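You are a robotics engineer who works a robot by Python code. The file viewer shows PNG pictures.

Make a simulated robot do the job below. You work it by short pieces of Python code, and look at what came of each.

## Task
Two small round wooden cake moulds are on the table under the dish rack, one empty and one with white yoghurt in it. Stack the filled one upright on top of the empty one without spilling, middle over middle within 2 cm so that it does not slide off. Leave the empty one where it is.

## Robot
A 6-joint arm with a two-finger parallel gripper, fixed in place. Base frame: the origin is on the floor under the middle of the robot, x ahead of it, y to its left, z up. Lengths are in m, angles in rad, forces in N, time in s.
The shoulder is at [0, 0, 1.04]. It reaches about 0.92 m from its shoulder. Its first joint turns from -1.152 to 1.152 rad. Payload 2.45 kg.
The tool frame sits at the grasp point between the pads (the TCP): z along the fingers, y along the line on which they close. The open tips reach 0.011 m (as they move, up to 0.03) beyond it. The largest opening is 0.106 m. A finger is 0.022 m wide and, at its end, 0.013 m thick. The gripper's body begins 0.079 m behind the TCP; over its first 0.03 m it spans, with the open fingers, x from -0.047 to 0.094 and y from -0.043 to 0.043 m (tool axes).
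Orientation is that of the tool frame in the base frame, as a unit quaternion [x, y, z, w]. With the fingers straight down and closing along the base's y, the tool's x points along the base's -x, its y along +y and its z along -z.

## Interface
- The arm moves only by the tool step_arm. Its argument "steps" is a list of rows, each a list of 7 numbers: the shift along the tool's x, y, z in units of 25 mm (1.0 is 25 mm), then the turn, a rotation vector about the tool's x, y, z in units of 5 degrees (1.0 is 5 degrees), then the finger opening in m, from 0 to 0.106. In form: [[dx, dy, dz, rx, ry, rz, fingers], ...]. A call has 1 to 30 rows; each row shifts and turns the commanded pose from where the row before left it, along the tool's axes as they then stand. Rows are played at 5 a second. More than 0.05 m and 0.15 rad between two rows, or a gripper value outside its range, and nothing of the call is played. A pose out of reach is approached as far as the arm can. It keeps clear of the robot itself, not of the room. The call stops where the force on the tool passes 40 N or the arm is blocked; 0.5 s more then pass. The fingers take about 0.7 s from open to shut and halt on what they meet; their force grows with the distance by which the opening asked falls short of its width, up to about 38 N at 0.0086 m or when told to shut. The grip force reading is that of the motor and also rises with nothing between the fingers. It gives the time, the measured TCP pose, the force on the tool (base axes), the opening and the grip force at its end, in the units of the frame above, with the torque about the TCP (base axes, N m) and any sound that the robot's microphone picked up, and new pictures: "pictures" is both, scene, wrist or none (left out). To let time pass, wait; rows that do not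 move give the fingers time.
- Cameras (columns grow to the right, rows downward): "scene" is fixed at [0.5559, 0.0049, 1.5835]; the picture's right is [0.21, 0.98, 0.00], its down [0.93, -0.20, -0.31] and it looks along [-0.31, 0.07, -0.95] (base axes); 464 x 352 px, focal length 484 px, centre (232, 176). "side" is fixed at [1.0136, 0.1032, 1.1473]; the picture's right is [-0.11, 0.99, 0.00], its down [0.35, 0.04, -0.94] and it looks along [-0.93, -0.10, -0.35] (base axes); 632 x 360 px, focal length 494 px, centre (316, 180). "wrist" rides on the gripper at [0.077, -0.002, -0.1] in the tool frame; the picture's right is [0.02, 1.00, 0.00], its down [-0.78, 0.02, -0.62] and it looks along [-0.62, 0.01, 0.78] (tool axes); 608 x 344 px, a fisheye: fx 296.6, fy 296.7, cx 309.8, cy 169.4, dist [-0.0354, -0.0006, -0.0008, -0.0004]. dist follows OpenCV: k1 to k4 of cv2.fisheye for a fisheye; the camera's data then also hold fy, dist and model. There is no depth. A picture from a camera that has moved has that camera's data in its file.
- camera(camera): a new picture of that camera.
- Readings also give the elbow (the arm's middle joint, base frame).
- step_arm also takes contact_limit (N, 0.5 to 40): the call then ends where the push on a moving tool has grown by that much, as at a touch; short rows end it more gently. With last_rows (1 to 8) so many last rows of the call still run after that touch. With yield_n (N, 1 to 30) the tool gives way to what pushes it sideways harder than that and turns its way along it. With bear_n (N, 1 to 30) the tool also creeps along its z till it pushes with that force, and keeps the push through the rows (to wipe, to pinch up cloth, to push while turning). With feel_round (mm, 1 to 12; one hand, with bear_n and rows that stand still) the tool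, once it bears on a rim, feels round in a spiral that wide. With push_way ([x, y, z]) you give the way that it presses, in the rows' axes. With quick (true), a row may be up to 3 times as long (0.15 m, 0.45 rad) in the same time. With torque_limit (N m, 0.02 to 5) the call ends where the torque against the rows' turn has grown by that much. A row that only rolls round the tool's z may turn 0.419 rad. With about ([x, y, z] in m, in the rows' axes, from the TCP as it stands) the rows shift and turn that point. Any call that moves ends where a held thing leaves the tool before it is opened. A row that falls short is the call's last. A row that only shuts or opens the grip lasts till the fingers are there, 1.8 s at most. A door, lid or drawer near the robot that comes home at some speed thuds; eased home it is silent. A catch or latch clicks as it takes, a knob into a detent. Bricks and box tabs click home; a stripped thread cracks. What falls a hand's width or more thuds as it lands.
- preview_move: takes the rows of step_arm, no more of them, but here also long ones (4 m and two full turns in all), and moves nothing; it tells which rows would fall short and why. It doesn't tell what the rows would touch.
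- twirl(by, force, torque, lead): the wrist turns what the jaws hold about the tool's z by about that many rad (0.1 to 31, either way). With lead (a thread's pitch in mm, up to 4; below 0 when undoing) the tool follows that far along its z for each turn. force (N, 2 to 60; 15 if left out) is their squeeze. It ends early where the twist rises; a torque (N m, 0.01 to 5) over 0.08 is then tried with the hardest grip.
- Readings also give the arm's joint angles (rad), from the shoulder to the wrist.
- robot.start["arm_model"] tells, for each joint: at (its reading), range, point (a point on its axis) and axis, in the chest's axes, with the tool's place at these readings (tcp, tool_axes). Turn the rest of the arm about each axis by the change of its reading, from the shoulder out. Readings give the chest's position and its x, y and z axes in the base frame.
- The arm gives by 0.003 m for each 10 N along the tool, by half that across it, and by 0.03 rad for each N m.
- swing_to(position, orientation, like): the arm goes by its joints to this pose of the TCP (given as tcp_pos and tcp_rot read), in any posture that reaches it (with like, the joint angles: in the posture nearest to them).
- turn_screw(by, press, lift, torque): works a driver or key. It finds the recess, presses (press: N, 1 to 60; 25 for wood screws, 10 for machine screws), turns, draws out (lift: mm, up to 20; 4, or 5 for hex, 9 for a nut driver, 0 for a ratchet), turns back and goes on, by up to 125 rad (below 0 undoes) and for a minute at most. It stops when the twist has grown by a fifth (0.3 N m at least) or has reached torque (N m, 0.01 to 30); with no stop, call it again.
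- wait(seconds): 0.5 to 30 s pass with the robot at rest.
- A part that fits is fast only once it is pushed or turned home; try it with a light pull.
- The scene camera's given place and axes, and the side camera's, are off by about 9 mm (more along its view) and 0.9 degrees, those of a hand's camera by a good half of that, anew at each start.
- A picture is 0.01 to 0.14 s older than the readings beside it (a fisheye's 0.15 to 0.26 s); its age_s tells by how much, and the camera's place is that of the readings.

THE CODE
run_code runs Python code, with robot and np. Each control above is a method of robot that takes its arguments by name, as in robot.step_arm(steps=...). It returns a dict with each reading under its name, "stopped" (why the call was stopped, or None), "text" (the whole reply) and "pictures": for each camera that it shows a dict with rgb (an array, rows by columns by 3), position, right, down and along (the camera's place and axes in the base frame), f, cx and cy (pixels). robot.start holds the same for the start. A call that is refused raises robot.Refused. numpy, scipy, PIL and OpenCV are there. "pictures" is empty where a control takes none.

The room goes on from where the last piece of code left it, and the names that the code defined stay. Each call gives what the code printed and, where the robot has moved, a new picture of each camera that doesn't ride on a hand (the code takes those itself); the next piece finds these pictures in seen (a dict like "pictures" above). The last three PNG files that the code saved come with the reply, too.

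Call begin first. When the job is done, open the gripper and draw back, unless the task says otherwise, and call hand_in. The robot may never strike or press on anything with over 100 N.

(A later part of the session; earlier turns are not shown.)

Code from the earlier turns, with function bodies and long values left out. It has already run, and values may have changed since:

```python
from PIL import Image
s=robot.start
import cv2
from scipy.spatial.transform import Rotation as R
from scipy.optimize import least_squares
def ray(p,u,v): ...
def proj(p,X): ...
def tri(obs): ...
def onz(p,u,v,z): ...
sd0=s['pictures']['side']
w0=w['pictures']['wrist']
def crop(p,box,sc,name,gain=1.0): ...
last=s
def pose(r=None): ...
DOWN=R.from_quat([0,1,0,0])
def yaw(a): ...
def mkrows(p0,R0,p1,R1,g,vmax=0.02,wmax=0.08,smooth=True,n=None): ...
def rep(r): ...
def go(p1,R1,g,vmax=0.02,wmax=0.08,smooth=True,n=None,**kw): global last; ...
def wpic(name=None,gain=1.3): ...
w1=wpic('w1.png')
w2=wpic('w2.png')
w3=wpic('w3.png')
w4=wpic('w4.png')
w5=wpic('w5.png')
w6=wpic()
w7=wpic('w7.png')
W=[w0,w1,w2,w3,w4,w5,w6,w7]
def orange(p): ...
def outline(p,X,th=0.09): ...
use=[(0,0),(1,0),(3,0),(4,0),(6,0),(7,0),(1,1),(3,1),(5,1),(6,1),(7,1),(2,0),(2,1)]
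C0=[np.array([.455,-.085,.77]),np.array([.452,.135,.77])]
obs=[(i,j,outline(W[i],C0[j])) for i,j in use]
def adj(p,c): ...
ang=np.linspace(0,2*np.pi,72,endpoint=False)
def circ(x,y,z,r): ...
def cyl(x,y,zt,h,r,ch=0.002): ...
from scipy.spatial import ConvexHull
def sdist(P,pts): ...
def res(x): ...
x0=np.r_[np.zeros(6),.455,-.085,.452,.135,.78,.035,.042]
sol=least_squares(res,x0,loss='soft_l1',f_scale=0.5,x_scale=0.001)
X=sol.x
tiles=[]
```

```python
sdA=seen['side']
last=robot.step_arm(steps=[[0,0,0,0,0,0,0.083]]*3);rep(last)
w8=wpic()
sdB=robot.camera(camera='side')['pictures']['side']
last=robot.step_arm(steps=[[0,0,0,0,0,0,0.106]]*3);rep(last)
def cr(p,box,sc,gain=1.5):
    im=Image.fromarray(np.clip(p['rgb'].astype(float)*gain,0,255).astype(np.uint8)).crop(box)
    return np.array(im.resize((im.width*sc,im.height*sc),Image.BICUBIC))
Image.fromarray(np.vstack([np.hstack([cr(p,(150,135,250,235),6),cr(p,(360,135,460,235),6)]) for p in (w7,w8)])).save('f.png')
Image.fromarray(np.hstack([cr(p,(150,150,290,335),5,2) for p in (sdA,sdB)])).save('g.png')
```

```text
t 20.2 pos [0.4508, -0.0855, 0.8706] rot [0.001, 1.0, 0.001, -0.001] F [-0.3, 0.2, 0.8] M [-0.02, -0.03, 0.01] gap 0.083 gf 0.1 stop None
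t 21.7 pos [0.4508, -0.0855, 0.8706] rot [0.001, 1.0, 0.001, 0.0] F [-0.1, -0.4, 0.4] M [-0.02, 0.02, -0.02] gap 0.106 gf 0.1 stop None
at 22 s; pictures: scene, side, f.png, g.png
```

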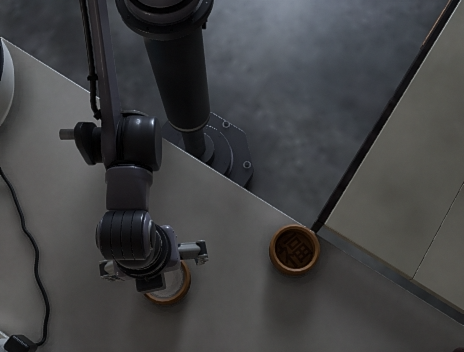

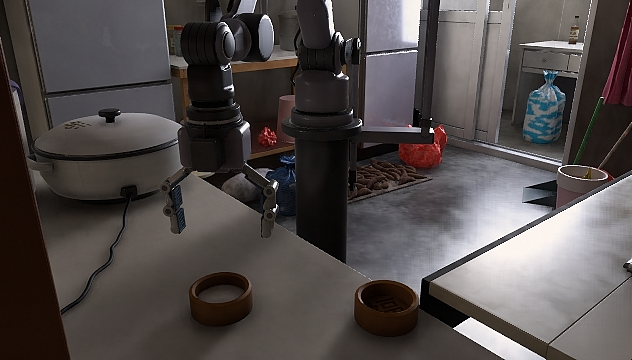

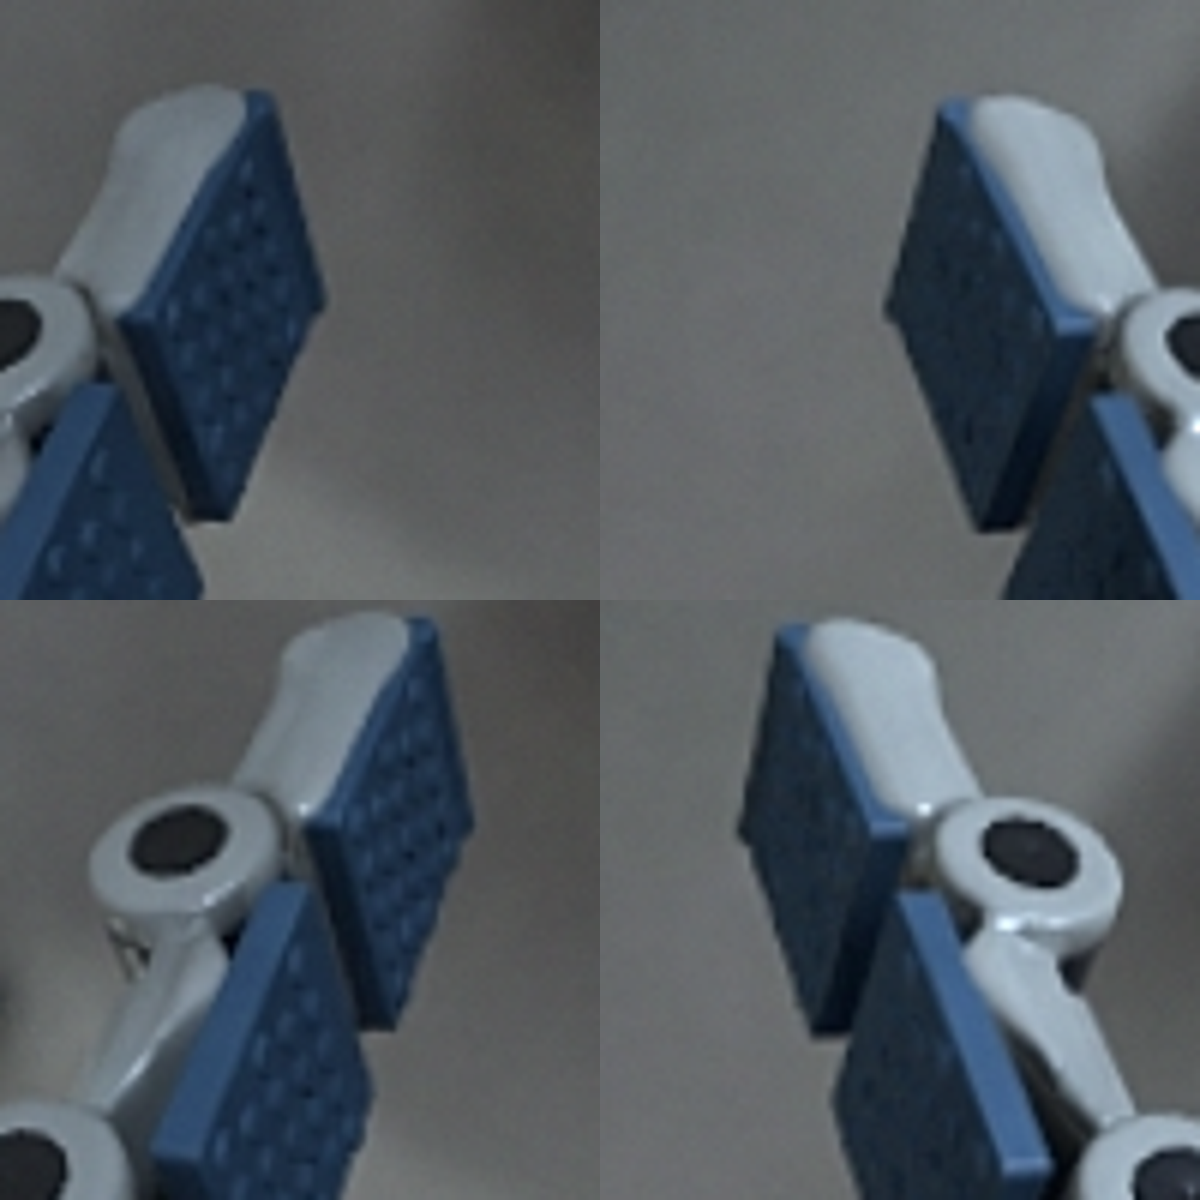

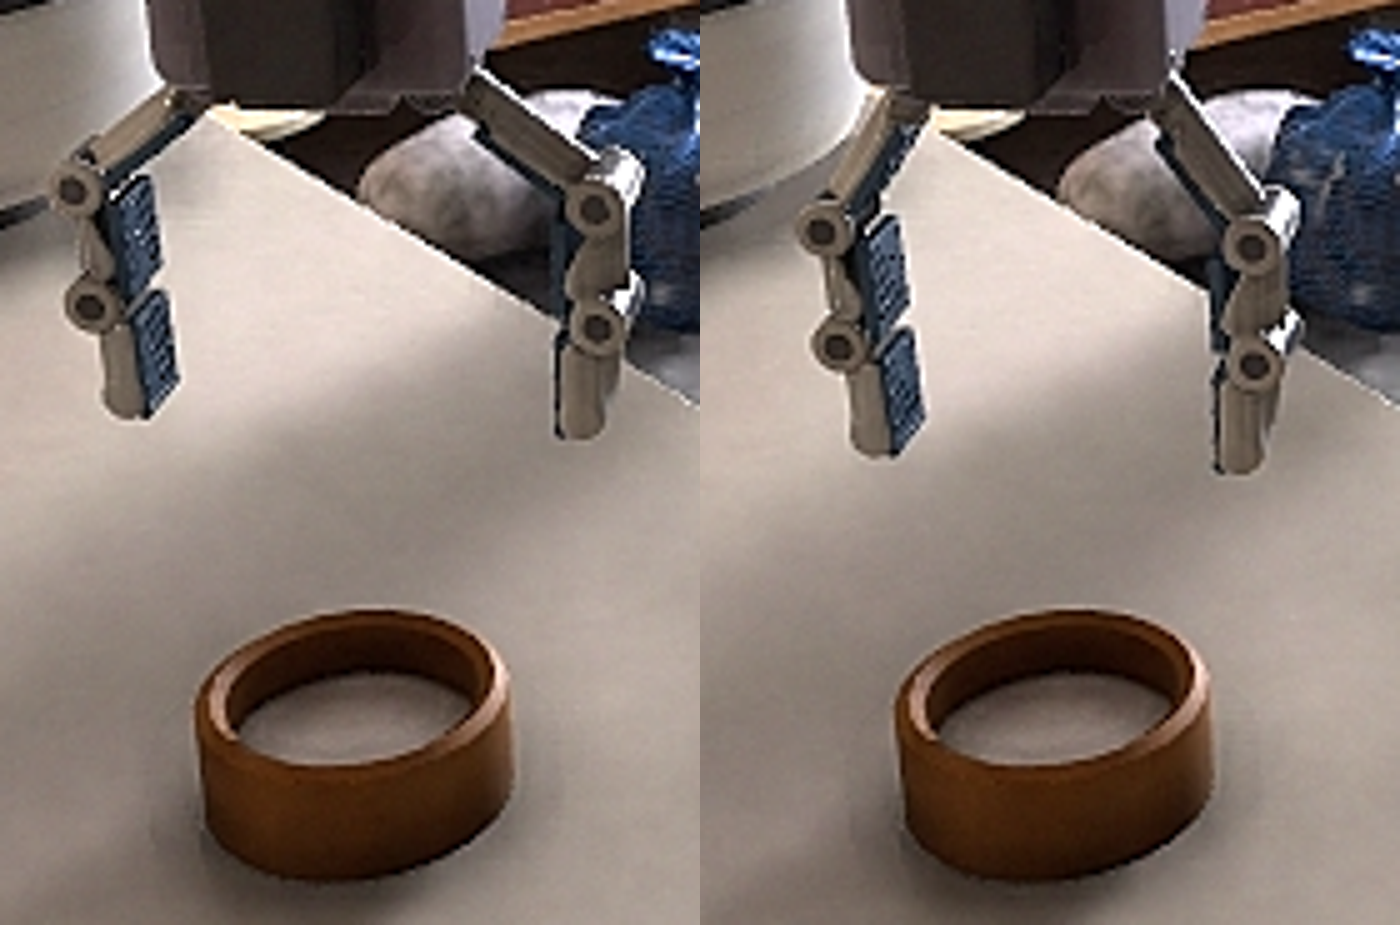

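```python
pc={0.1062:[(272,92),(326,305),(230,520),(158,322),(942,103),(884,312),(980,530),(1056,330)],
    0.083:[(436,20),(474,228),(395,430),(338,225),(778,26),(738,234),(812,436),(870,234)]}
def uv(x,y): return ((150+x/6 if x<600 else 360+(x-600)/6)-.42,135+y/6-.42)
p0_,R0_=np.array(s['tcp_pos']),R.from_quat(s['tcp_rot'])
obs2=[o for o in obs if o[0]!=2]
def res2(x,verbose=False):
    out=[]
    for i,j,pts in obs2:
        q=adj(W[i],x[:6])
        out.append(0.3*(sdist(proj(q,cyl(x[6+2*j],x[7+2*j],x[10],x[11],x[12])),pts[::2])+0.5))
    q=adj(w0,x[:6]);L,hw,z2=x[13:16]
    for g,zt in ((0.1062,0.011),(0.083,z2)):
        P=np.array([[a*hw,sg*g/2,zt-b*L] for sg in(-1,1) for a,b in((1,0),(-1,0),(-1,1),(1,1))])
        e=(proj(q,p0_+R0_.apply(P))-np.array([uv(*c) for c in pc[g]])).ravel()
        if verbose: print(np.round(e,1))
        out.append(e)
    out.append(x[:3]/0.008);out.append(x[3:6]/0.005)
    return np.concatenate(out)
sol=least_squares(res2,np.r_[X,0.025,0.011,0.021],x_scale=0.001)
X2=sol.x;print(np.round(X2,4));res2(X2,True);print(np.std(sol.fun))
```

```text
[ 0.0083 -0.0112  0.0094  0.0057 -0.0074 -0.0061  0.4574 -0.0916  0.4557
  0.1308  0.7783  0.0328  0.0421  0.0267  0.0105  0.0214]
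[-0.6  0.6 -0.7 -1.3  0.5  0.8 -0.5 -0.8  1.1 -0.   1.9 -1.2 -0.5  0.9
 -0.3 -0.5]
[-0.2  0.6 -0.2 -0.7  1.3  0.9  1.4 -0.1  0.8  0.4  1.1 -0.8 -0.8  1.1
 -1.2 -0.4]
0.2455032168964543
at 22 s; pictures: none, as the robot has not moved
```

```python
A=lambda p: adj(p,X2[:6])
print('corner',tri([(A(w0),535/2,286/2),(A(w1),718/2,247/2),(A(w2),930/2,243/2),(A(w3),1090/2,246/2)]))
print('joint line end',tri([(A(w0),708/2,423/2),(A(w2),1010/2,396/2),(A(w5),1116/2,150/2)]))
print('dark corner',tri([(A(w0),519/2,270/2),(A(w1),696/2,228/2),(A(w2),915/2,230/2)]))
print('rack leg',tri([(A(w1),455/2,570/2),(A(w2),553/2,582/2),(A(w3),658/2,594/2),(A(w7),662/2,615/2)]))
print('socket',tri([(A(w2),130/2,300/2),(A(w3),190/2,289/2),(A(w7),120/2,267/2)]))
crop(w6,(0,0,608,344),2,'w6.png',1.4)
```

```text
corner (array([0.42532539, 0.19012256, 0.78476228]), [np.float64(0.0008), np.float64(0.001), np.float64(0.0019), np.float64(0.0013)])
joint line end (array([0.54116532, 0.30385067, 0.78702415]), [np.float64(0.0012), np.float64(0.0026), np.float64(0.0037)])
dark corner (array([0.41645429, 0.17950175, 0.78269909]), [np.float64(0.0011), np.float64(0.0012), np.float64(0.0013)])
rack leg (array([ 0.84719106, -0.0424442 ,  0.74390251]), [np.float64(0.0011), np.float64(0.0024), np.float64(0.0019), np.float64(0.001)])
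socket (array([ 0.47619744, -0.3572994 ,  0.762768  ]), [np.float64(0.0019), np.float64(0.0012), np.float64(0.0013)])
at 22 s; pictures: w6.png
```

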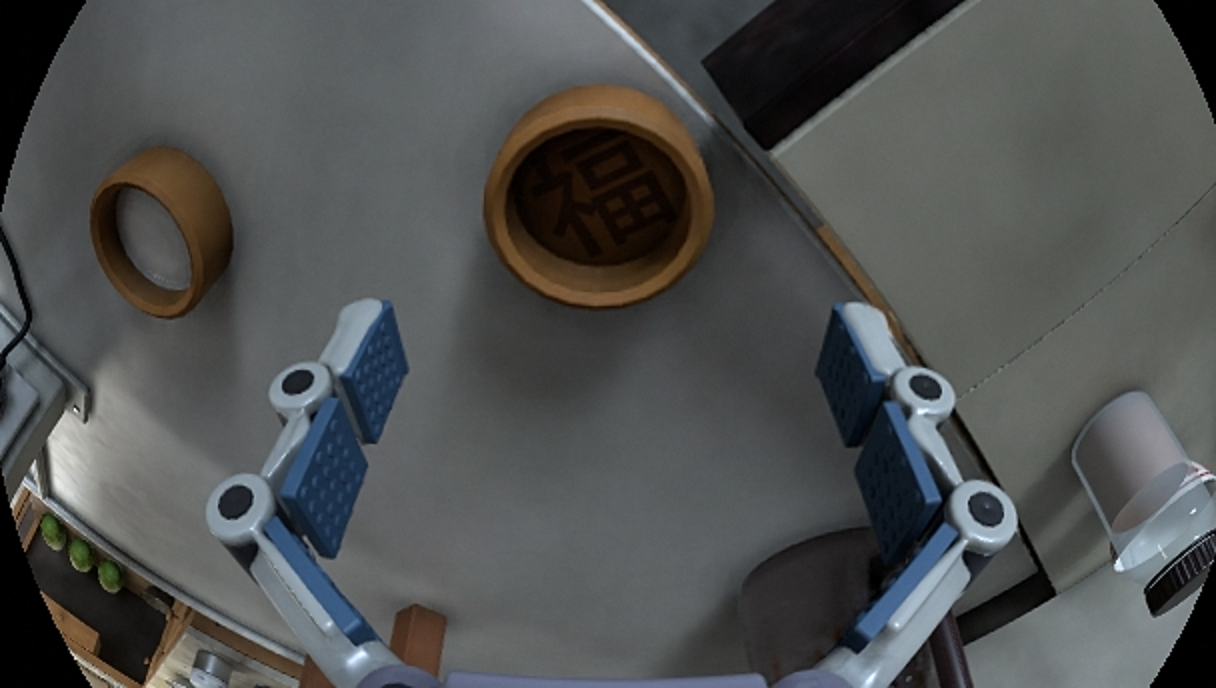

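```python
G=yaw(-25)
Fc=X2[6:8].copy();Ec=X2[8:10].copy();ZT=X2[10]
go([*Fc,0.85],G,0.106,vmax=0.015)
go([*Fc,0.812],G,0.106,vmax=0.01)
def fitxy(p,c,zt=ZT,h=X2[11],r=X2[12],freez=False):
    q=A(p);pts=outline(q,np.array([*c,zt-0.01]))
    f=lambda x: sdist(proj(q,cyl(x[0],x[1],x[2] if freez else zt,h,r)),pts)+.5
    so=least_squares(f,[*c,zt] if freez else c,loss='cauchy',f_scale=0.7,x_scale=0.001)
    return np.round(so.x,4),np.round(np.median(abs(so.fun)),2)
w9=wpic('w9.png');print(fitxy(w9,Fc),fitxy(w9,Fc,freez=True))
```

```text
t 23.8 pos [0.4582, -0.0906, 0.8514] rot [0.216, 0.976, 0.002, -0.001] F [0.3, 0.5, -0.5] M [0.0, -0.01, 0.0] gap 0.106 gf 0.0 stop None
t 25.2 pos [0.4567, -0.0925, 0.811] rot [0.217, 0.976, -0.002, 0.0] F [0.8, -1.1, -0.3] M [-0.01, 0.0, -0.02] gap 0.106 gf 0.0 stop None
(array([ 0.5363, -0.1168]), np.float64(0.28)) (array([ 0.3443, -0.0453,  0.9071]), np.float64(48.13))
at 26 s; pictures: scene, side, w9.png
```

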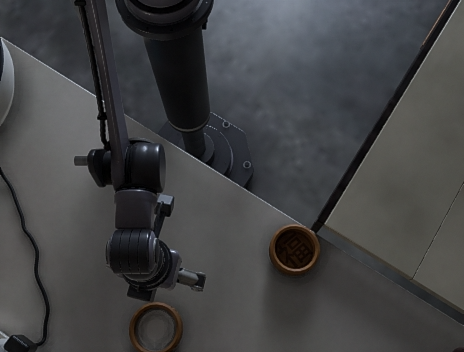

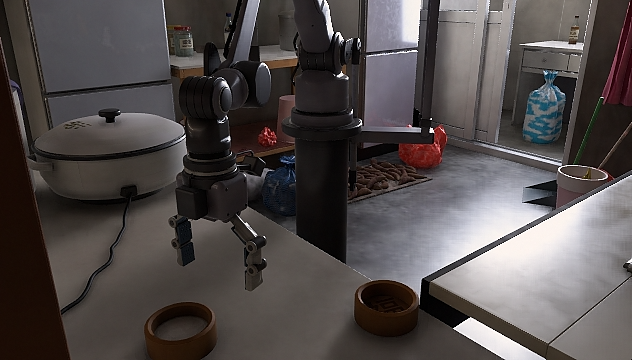

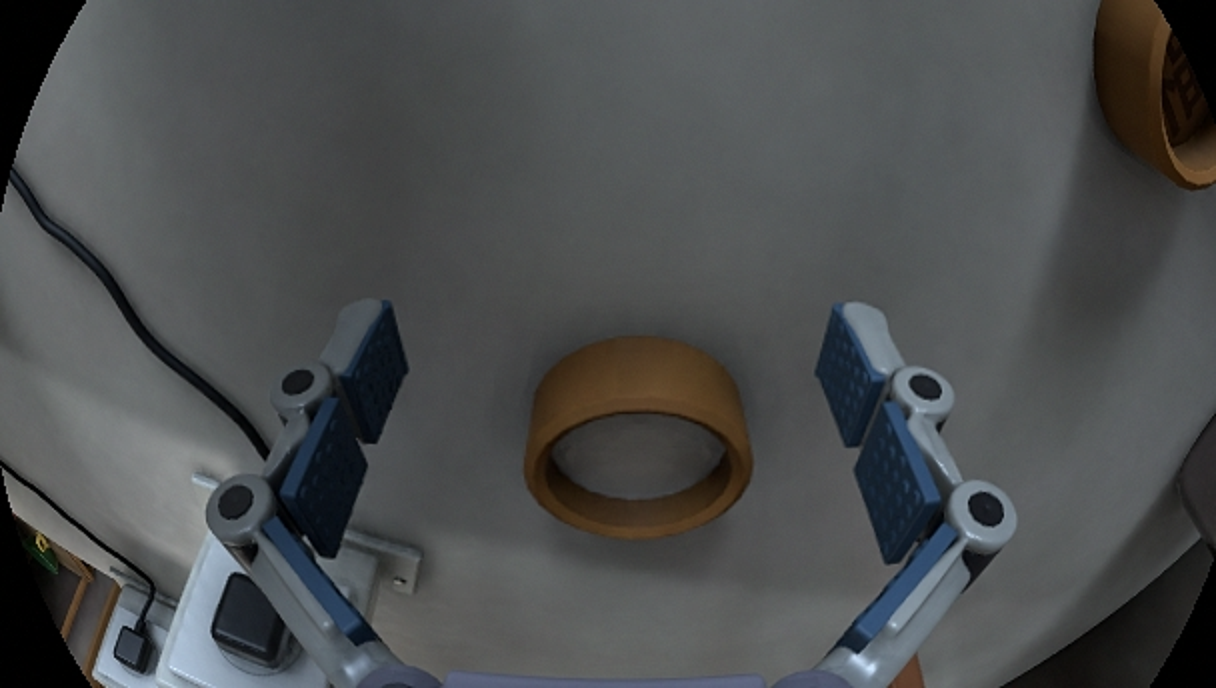

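```python
print(last['text'])
go([0.47,-0.09,0.88],G,0.106,vmax=0.015)
wa=wpic();print(fitxy(wa,[0.536,-0.117]))
r=robot.wait(seconds=3);print(r['text'])
wb=wpic('wb.png');print(fitxy(wb,[0.536,-0.117]),fitxy(wb,[0.536,-0.117],freez=True))
sc1=robot.camera(camera='scene')['pictures']['scene'];sd1=robot.camera(camera='side')['pictures']['side']
Image.fromarray(np.vstack([cr(p,(120,255,440,360),4,2) for p in (sd0,sd1)])).save('g.png')
```

```text
time_s: 25.2
tcp_pos: [0.4567, -0.0925, 0.811]
tcp_rot: [0.217, 0.976, -0.002, 0.0]
contact_force: [0.8, -1.1, -0.3]
moment: [-0.01, 0.0, -0.02]
finger_gap: 0.106
grasp_force: 0.0
joint angles: [0.197, 0.716, 0.0, 2.545, -0.005, 1.571, 0.237]
elbow: [0.1995, -0.0385, 1.2789]
joints allow a turn about the tool's z of: [2.618, -3.142]
chest position: [-0.0006, -0.0006, 1.0402]
chest axes: [[1.0, 0.0, 0.0], [0.0, 1.0, 0.0], [0.0, 0.0, 1.0]]
t 27.6 pos [0.469, -0.0902, 0.88] rot [0.216, 0.976, 0.002, 0.0] F [0.1, -0.2, -0.9] M [0.01, 0.02, -0.01] gap 0.106 gf 0.0 stop None
(array([ 0.533 , -0.1188]), np.float64(0.36))
time_s: 31.1
tcp_pos: [0.4689, -0.0902, 0.8797]
tcp_rot: [0.216, 0.976, 0.002, 0.0]
contact_force: [-0.9, -0.1, 0.5]
mean force: [-0.06, -0.07, 0.16]
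moment: [0.03, 0.02, 0.01]
finger_gap: 0.106
grasp_force: 0.0
joint angles: [0.194, 0.569, 0.0, 2.321, 0.003, 1.571, 0.243]
elbow: [0.1639, -0.0316, 1.3038]
chest position: [-0.0006, -0.0006, 1.0402]
chest axes: [[1.0, 0.0, 0.0], [0.0, 1.0, 0.0], [0.0, 0.0, 1.0]]
(array([ 0.533 , -0.1188]), np.float64(0.35)) (array([ 0.534 , -0.1192,  0.7766]), np.float64(0.21))
at 32 s; pictures: scene, side, wb.png, g.png
```

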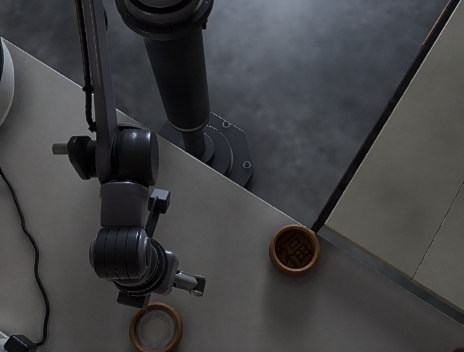

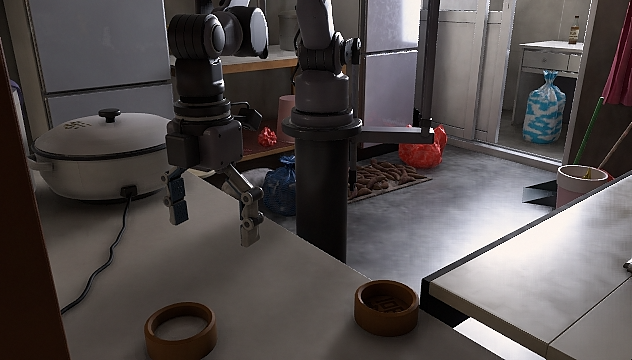

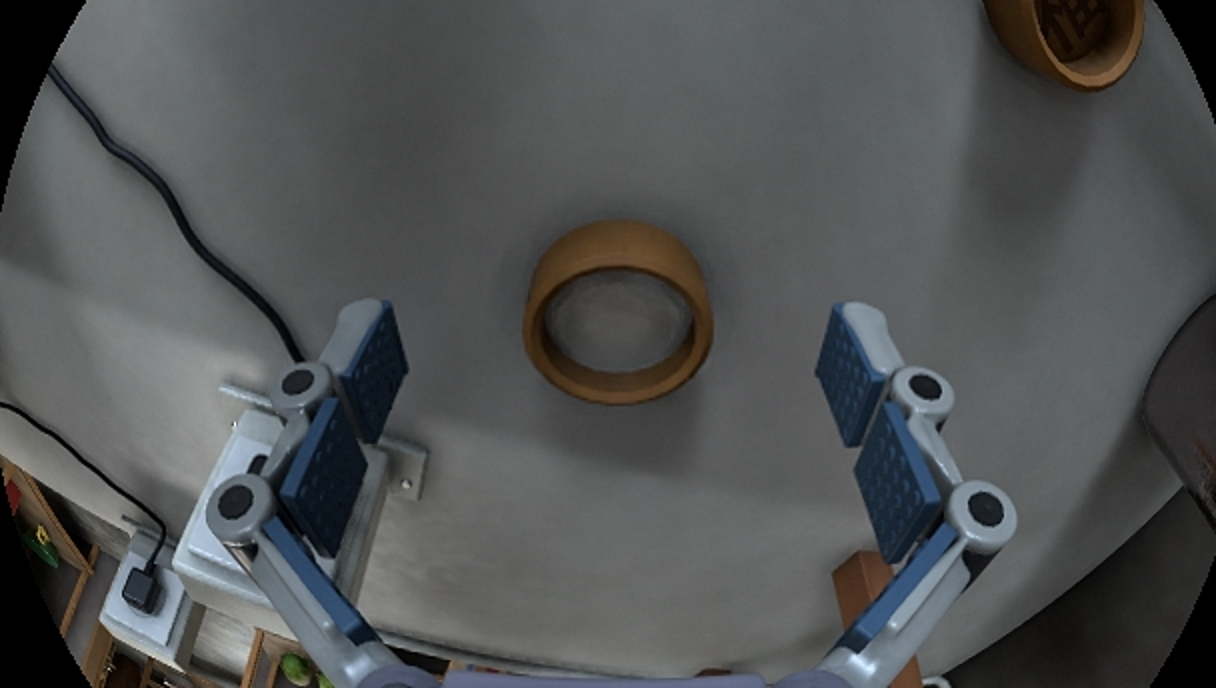

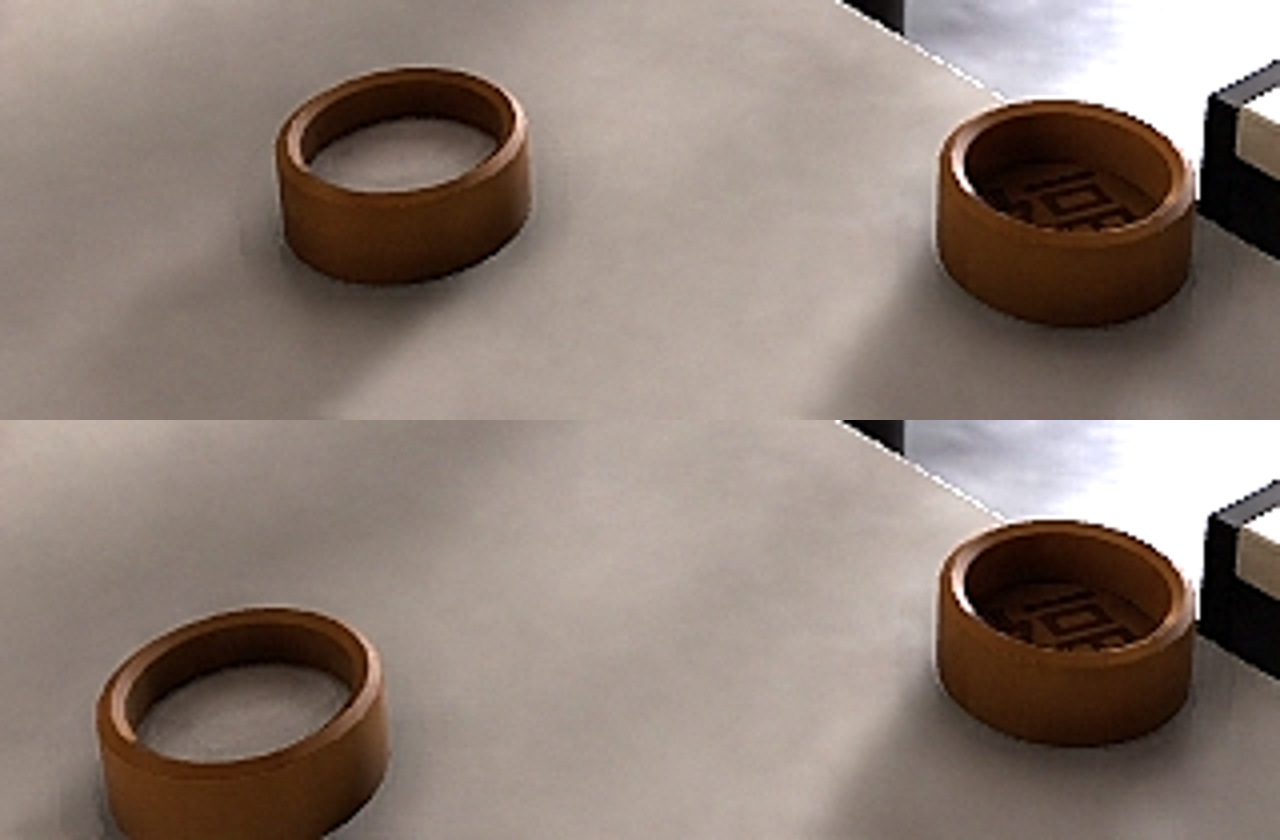

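```python
Fc=np.array([0.5345,-0.118])
go([*Fc,0.86],G,0.106,vmax=0.015)
wc=wpic();print(fitxy(wc,Fc),fitxy(wc,Fc,freez=True))
go([*Fc,0.812],G,0.106,vmax=0.01)
wd=wpic('wd.png');print(fitxy(wd,Fc),fitxy(wd,Fc,freez=True))
```

```text
t 33.5 pos [0.5369, -0.1169, 0.8604] rot [0.216, 0.976, -0.002, 0.002] F [0.1, -0.3, 0.2] M [0.02, -0.04, 0.01] gap 0.106 gf 0.1 stop None
(array([ 0.5351, -0.1177]), np.float64(0.25)) (array([ 0.5351, -0.1177,  0.7783]), np.float64(0.25))
t 35.9 pos [0.5329, -0.1182, 0.8111] rot [0.217, 0.976, 0.0, 0.001] F [-0.8, -0.3, -0.2] M [0.01, 0.01, 0.05] gap 0.106 gf 0.0 stop None
(array([ 0.5358, -0.1189]), np.float64(0.29)) (array([ 0.5358, -0.1189,  0.7783]), np.float64(0.29))
at 36 s; pictures: scene, side, wd.png
```

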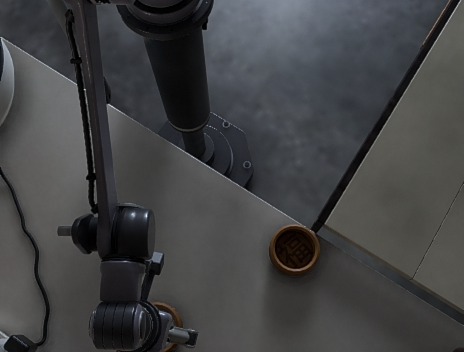

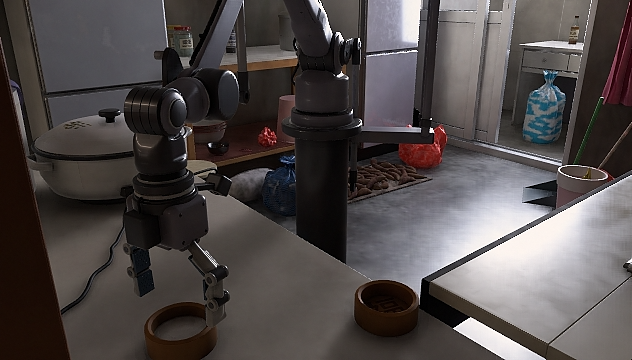

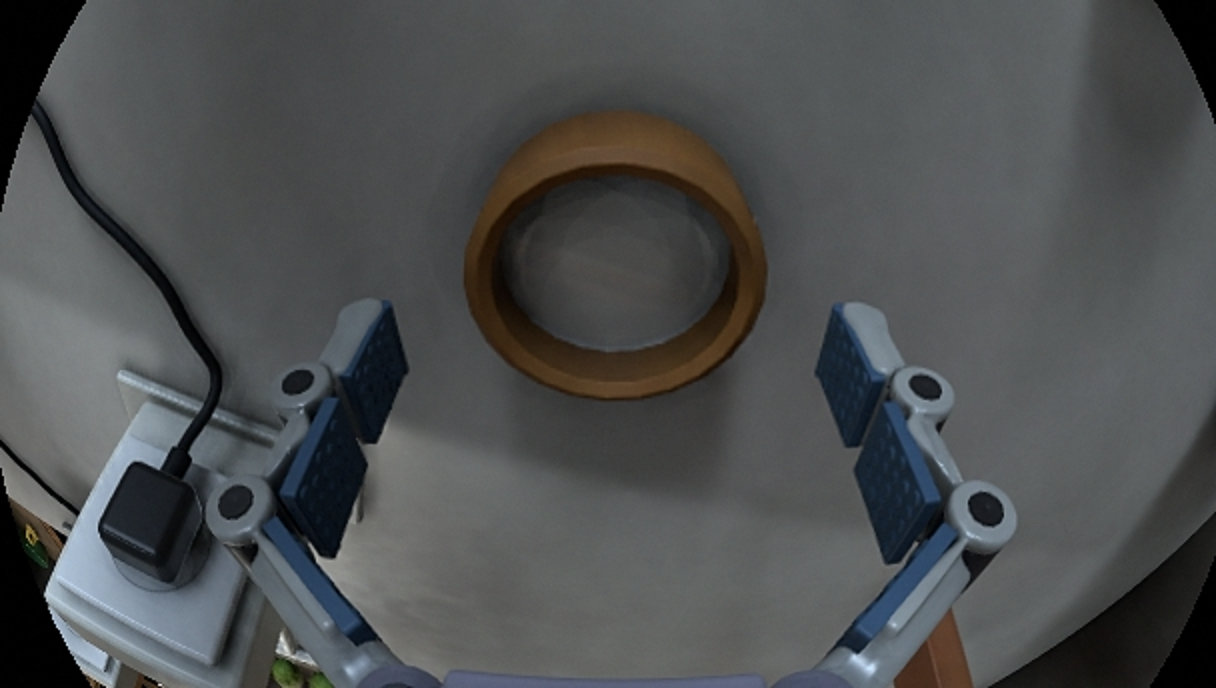

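```python
go([0.535,-0.1186,0.7775],G,0.106,vmax=0.005,contact_limit=4)
we=wpic('we.png');print(fitxy(we,Fc),fitxy(we,Fc,freez=True))
last=robot.wait(seconds=0.5);rep(last)
sd=robot.camera(camera='side')['pictures']['side'];crop(sd,(100,230,280,360),6,'g.png',2)
```

```text
t 39.1 pos [0.5356, -0.1199, 0.7797] rot [0.217, 0.976, 0.0, 0.001] F [0.2, 0.1, 0.1] M [0.01, -0.02, -0.03] gap 0.106 gf 0.0 stop None
(array([ 0.5364, -0.118 ]), np.float64(0.27)) (array([ 0.5364, -0.118 ,  0.7782]), np.float64(0.26))
t 40.1 pos [0.5356, -0.12, 0.7797] rot [0.217, 0.976, 0.0, 0.001] F [0.8, -0.5, -0.2] M [-0.01, 0.01, -0.03] gap 0.106 gf 0.0 stop None
at 40 s; pictures: scene, side, we.png, g.png
```

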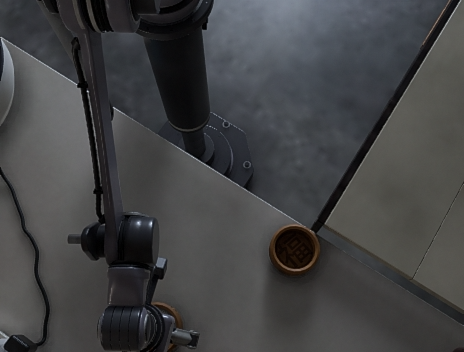

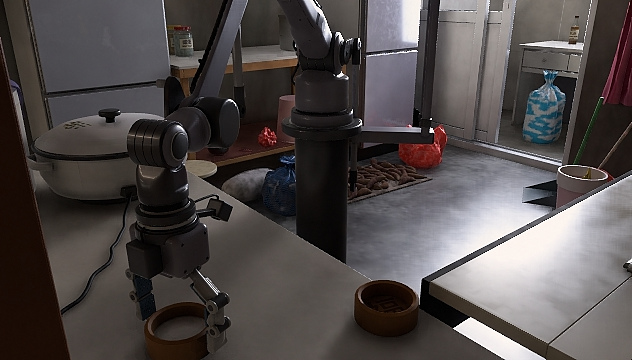

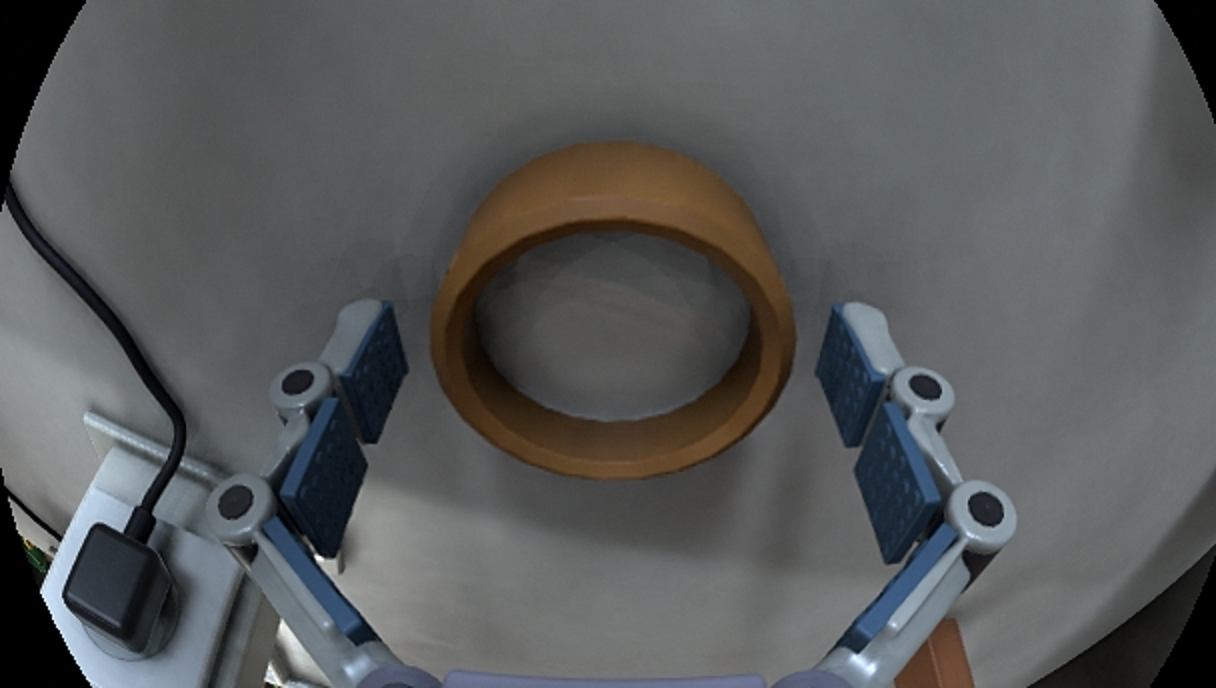

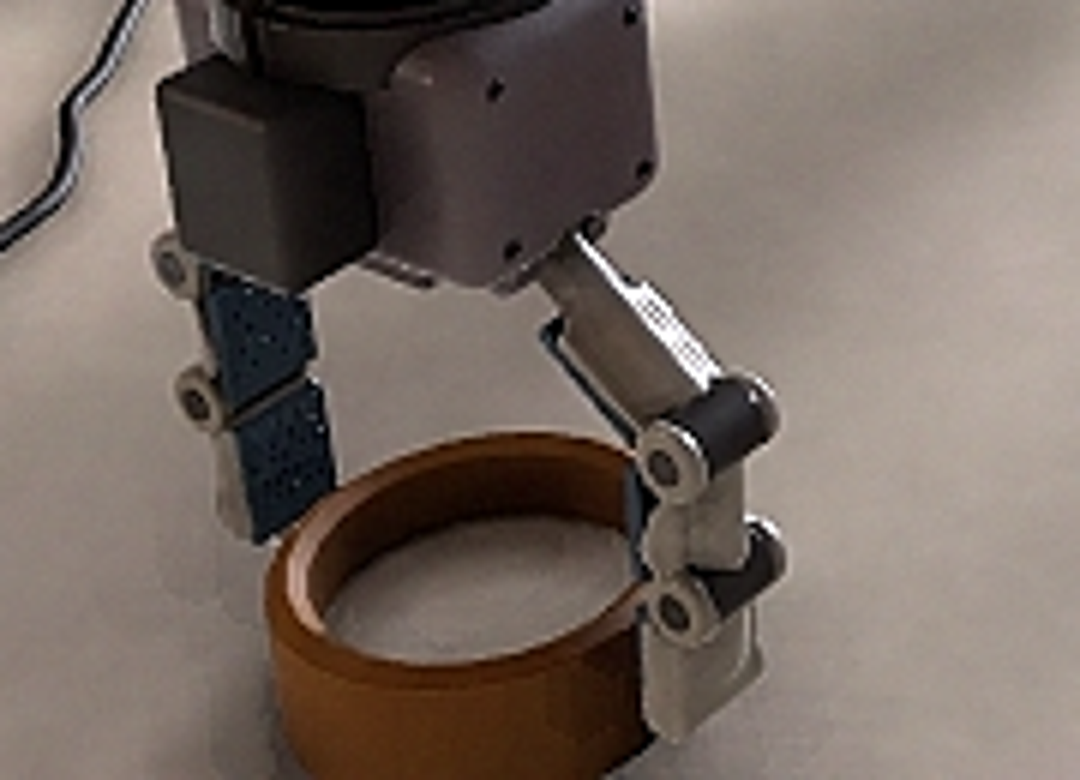

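```python
def rel(d,g,n=3,**kw):
    global last
    p0,R0=pose()
    last=robot.step_arm(steps=mkrows(p0,R0,p0+np.array(d),R0,g,n=n),**kw);rep(last);return last
rel([0.0005,0.0012,-0.003],0.106)
for seq in ([0.102,0.098,0.094,0.090],[0.0865,0.0865],[0.083,0.083],[0.0795,0.0795]):
    last=robot.step_arm(steps=[[0,0,0,0,0,0,g] for g in seq]);rep(last)
wf=wpic('wf.png');print(fitxy(wf,Fc,freez=True))
```

```text
t 41.1 pos [0.5364, -0.1179, 0.7751] rot [0.217, 0.976, 0.0, 0.001] F [0.0, -0.3, 0.1] M [-0.01, 0.0, -0.03] gap 0.106 gf 0.1 stop None
t 42.1 pos [0.5364, -0.1179, 0.7751] rot [0.217, 0.976, 0.0, 0.001] F [-0.1, -0.2, 0.4] M [0.0, -0.02, 0.04] gap 0.0899 gf 0.0 stop None
t 42.7 pos [0.5364, -0.1179, 0.7751] rot [0.217, 0.976, 0.0, 0.001] F [0.8, -0.7, 0.4] M [-0.06, 0.0, -0.01] gap 0.0859 gf 0.1 stop None
t 43.3 pos [0.5364, -0.1179, 0.7751] rot [0.217, 0.976, -0.001, 0.001] F [0.2, -0.1, 0.7] M [-0.05, 0.04, -0.03] gap 0.084 gf 2.1 stop None
t 44.1 pos [0.5364, -0.1179, 0.7752] rot [0.217, 0.976, -0.001, 0.001] F [0.2, -0.8, 0.5] M [-0.03, -0.03, 0.0] gap 0.0838 gf 17.0 stop None
(array([ 0.5373, -0.1185,  0.7783]), np.float64(0.3))
at 45 s; pictures: scene, side, wf.png
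```

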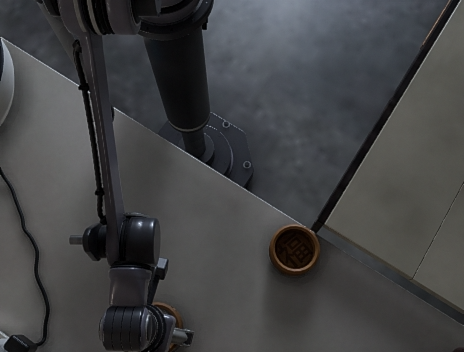

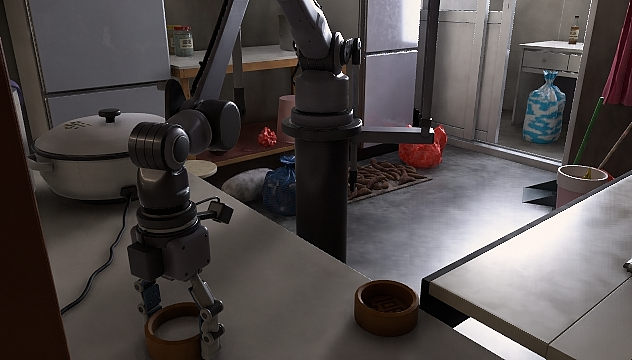

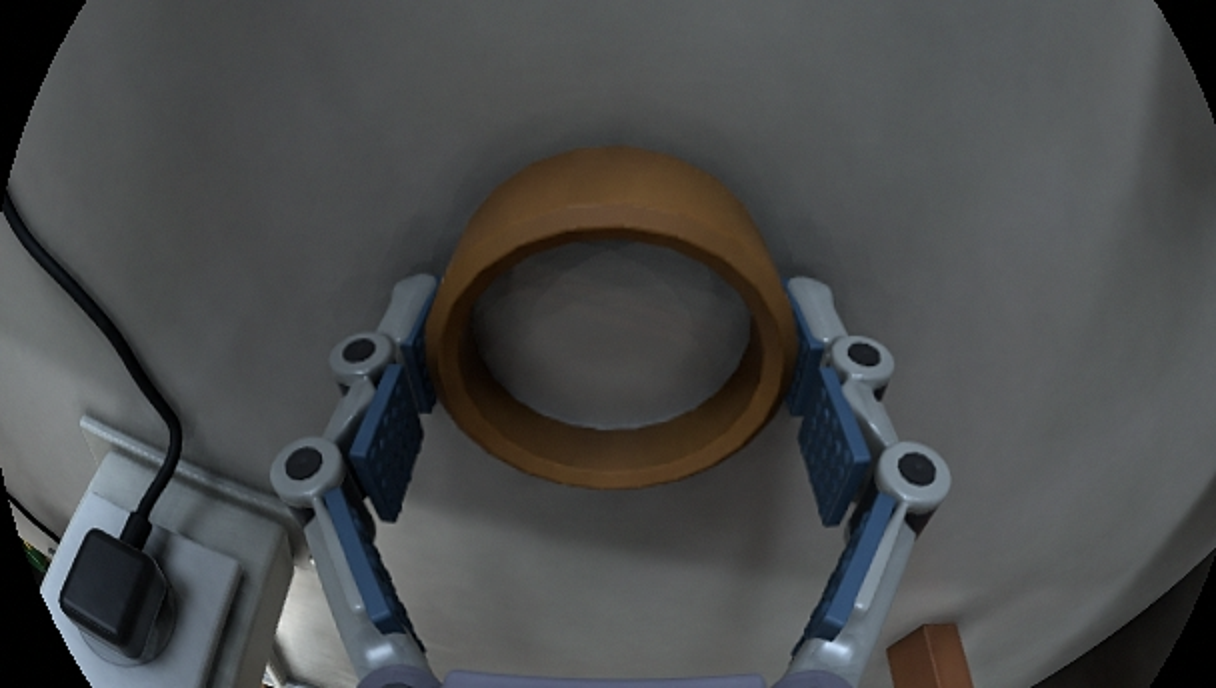

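```python
GR=0.0795
pg,Rg=pose()
rel([0,0,0.015],GR,n=6)
wg=wpic();p,_=pose();print(fitxy(wg,p[:2],zt=p[2]+0.003,freez=True))
rel([0,0,0.055],GR,n=10)
wh=wpic('wh.png');p,_=pose();print(fitxy(wh,p[:2],zt=p[2]+0.003,freez=True))
print(robot.wait(seconds=1)['text'])
```

```text
t 46.2 pos [0.5364, -0.1191, 0.7903] rot [0.217, 0.976, -0.001, 0.001] F [0.4, 0.2, 0.1] M [-0.02, -0.03, 0.01] gap 0.0838 gf 16.5 stop None
(array([ 0.5361, -0.1178,  0.7922]), np.float64(0.3))
t 49.0 pos [0.5367, -0.1208, 0.8445] rot [0.217, 0.976, -0.001, 0.001] F [-0.7, -0.4, -0.5] M [0.02, 0.02, 0.03] gap 0.0838 gf 16.6 stop None
(array([ 0.5362, -0.1193,  0.8465]), np.float64(0.29))
time_s: 50.5
tcp_pos: [0.5367, -0.1207, 0.8443]
tcp_rot: [0.217, 0.976, -0.001, 0.001]
contact_force: [-0.4, -0.2, -1.0]
mean force: [-0.16, -0.25, -0.87]
moment: [-0.01, -0.02, -0.02]
finger_gap: 0.0838
grasp_force: 17.3
joint angles: [0.22, 0.815, 0.0, 2.258, 0.0, 1.571, 0.216]
elbow: [0.2198, -0.0518, 1.2522]
chest position: [-0.0006, -0.0006, 1.0402]
chest axes: [[1.0, 0.0, 0.0], [0.0, 1.0, 0.0], [0.0, 0.0, 1.0]]
at 51 s; pictures: scene, side, wh.png
```

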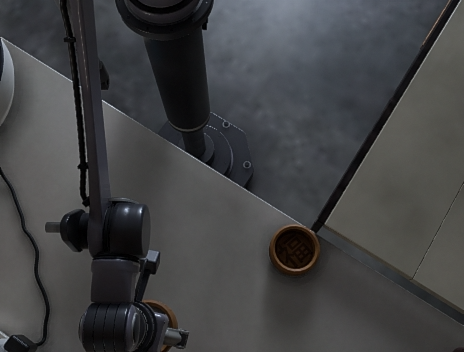

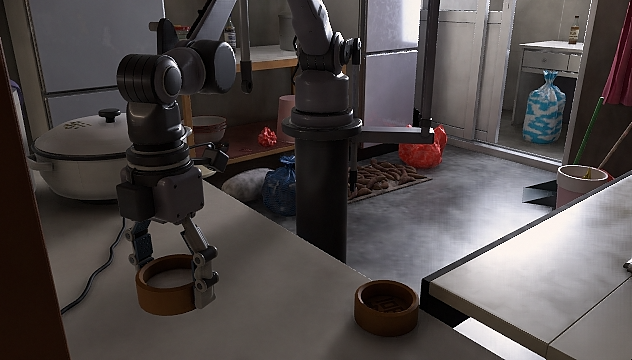

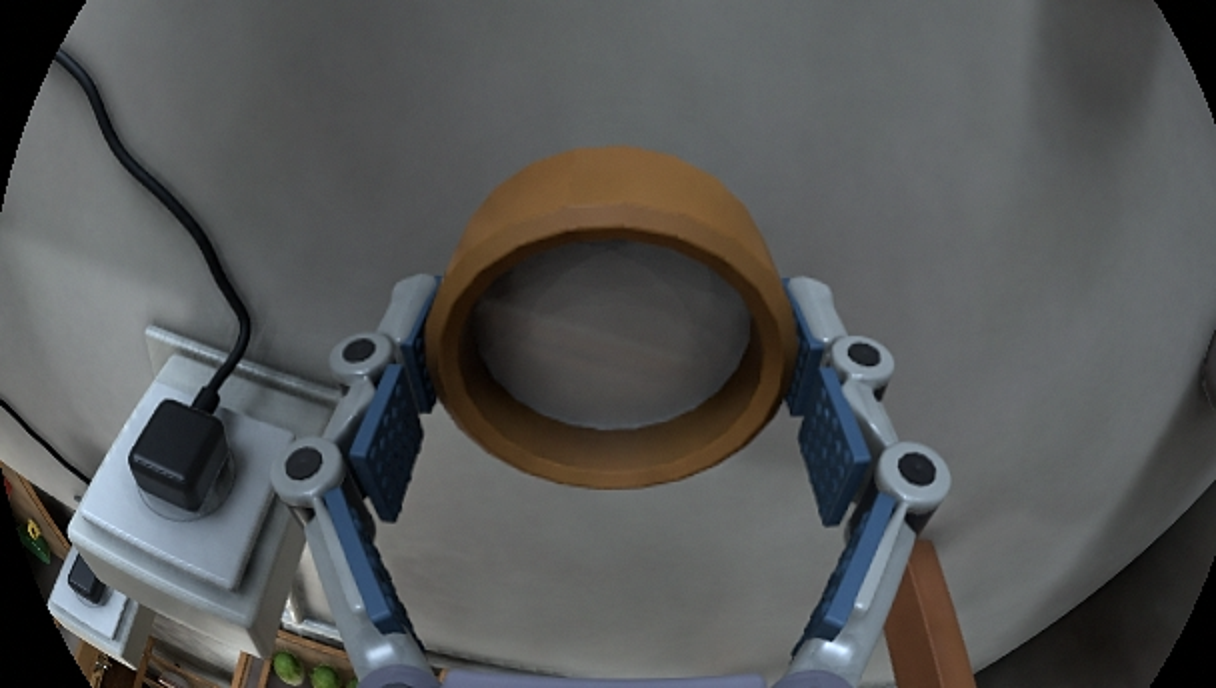

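```python
p,Rn=pose()
go([Ec[0],Ec[1],0.845],Rn,GR,n=30)
wi=wpic('wi.png')
last=robot.wait(seconds=0.5);rep(last)
sd2=robot.camera(camera='side')['pictures']['side'];crop(sd2,(310,200,470,350),6,'g.png',2)
```

```text
t 56.8 pos [0.4544, 0.1321, 0.8477] rot [0.217, 0.976, -0.001, 0.001] F [-0.2, -0.6, -0.5] M [-0.02, -0.01, -0.03] gap 0.0838 gf 16.9 stop None
t 57.8 pos [0.4545, 0.132, 0.8477] rot [0.217, 0.976, -0.001, 0.001] F [-0.5, -0.5, -1.0] M [0.0, 0.03, 0.0] gap 0.0838 gf 16.4 stop None
at 58 s; pictures: scene, side, wi.png, g.png
```

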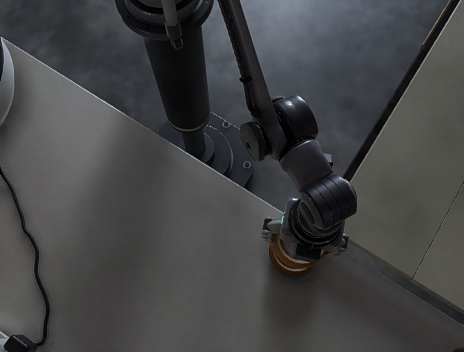

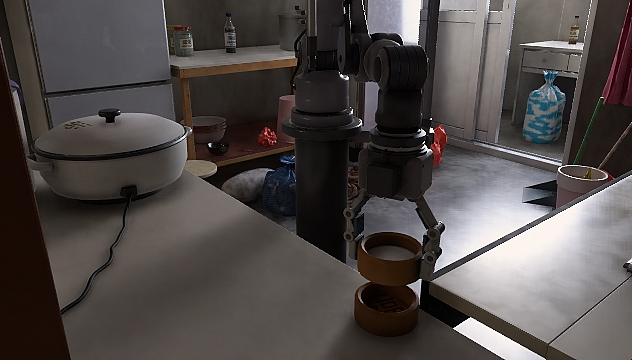

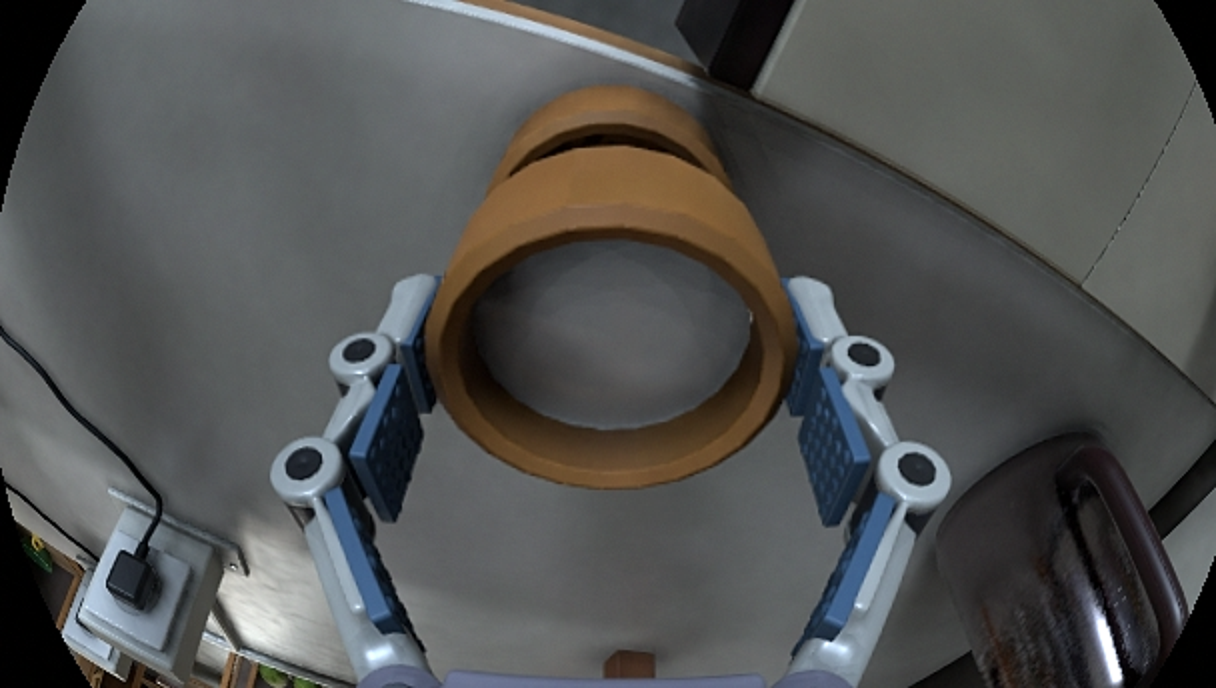

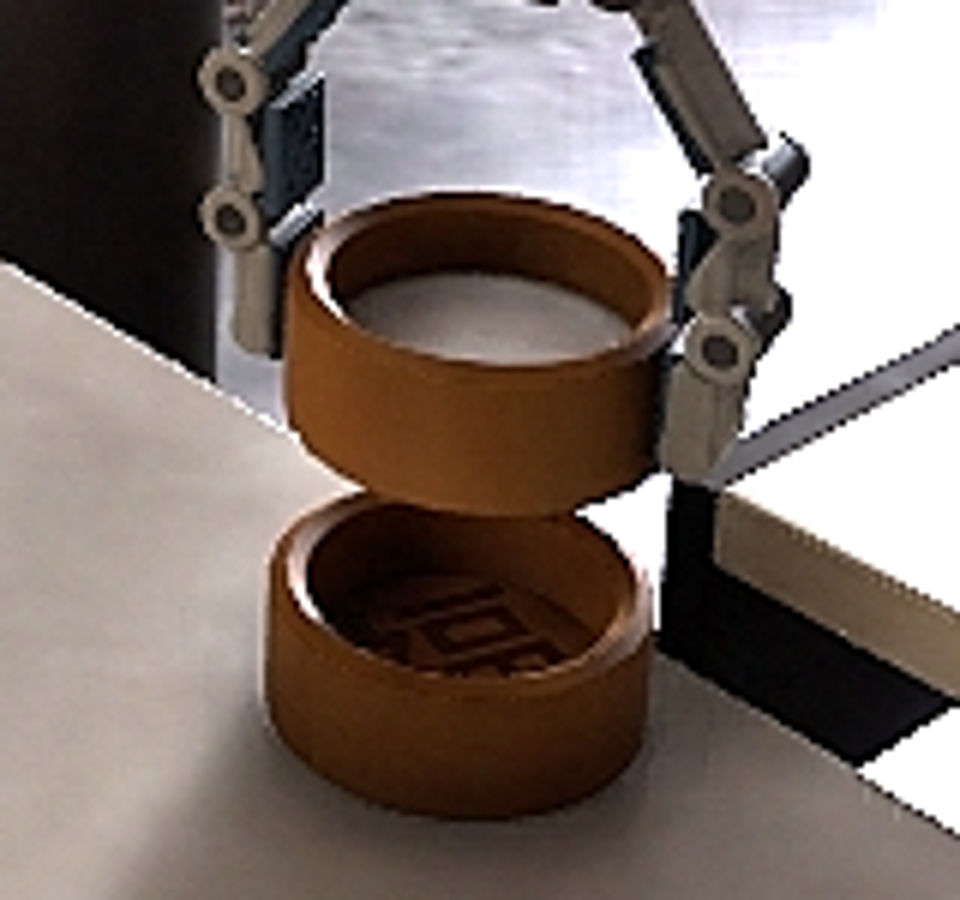

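```python
def fit2(p,cu,zu,cl):
    q=A(p);pts=outline(q,np.array([*cu,zu-0.01]))
    def f(x):
        a=sdist(proj(q,cyl(x[0],x[1],x[2],X2[11],X2[12])),pts);b=sdist(proj(q,cyl(x[3],x[4],ZT,X2[11],X2[12])),pts)
        return np.minimum(a,b)+.5
    so=least_squares(f,[*cu,zu,*cl],loss='cauchy',f_scale=0.7,x_scale=0.001)
    x=so.x;print('upper',np.round(x[:3],4),'lower',np.round(x[3:],4),'lower-upper',np.round(x[3:]-x[:2],4),'gap',round(x[2]-X2[11]-ZT,4),'res',np.round(np.median(abs(so.fun)),2));return x
p,_=pose();x=fit2(wi,p[:2],p[2]+0.002,Ec)
d=np.clip(x[3:]-x[:2],-0.005,0.005)
rel([d[0],d[1],0.817-p[2]],GR,n=8)
wj=wpic('wj.png');p,_=pose();x=fit2(wj,p[:2],p[2]+0.002,Ec)
sd2=robot.camera(camera='side')['pictures']['side'];crop(sd2,(310,200,470,350),6,'g.png',2)
```

```text
upper [0.4553 0.1344 0.85  ] lower [0.457  0.1325] lower-upper [ 0.0017 -0.0019] gap 0.0388 res 0.32
t 59.9 pos [0.4559, 0.1306, 0.8177] rot [0.217, 0.976, -0.001, 0.001] F [-0.5, 0.6, -1.3] M [0.0, 0.0, 0.0] gap 0.0838 gf 16.7 stop None
upper [0.4566 0.132  0.8186] lower [0.4563 0.1322] lower-upper [-0.0002  0.0002] gap 0.0074 res 0.29
at 60 s; pictures: scene, side, wj.png, g.png
```

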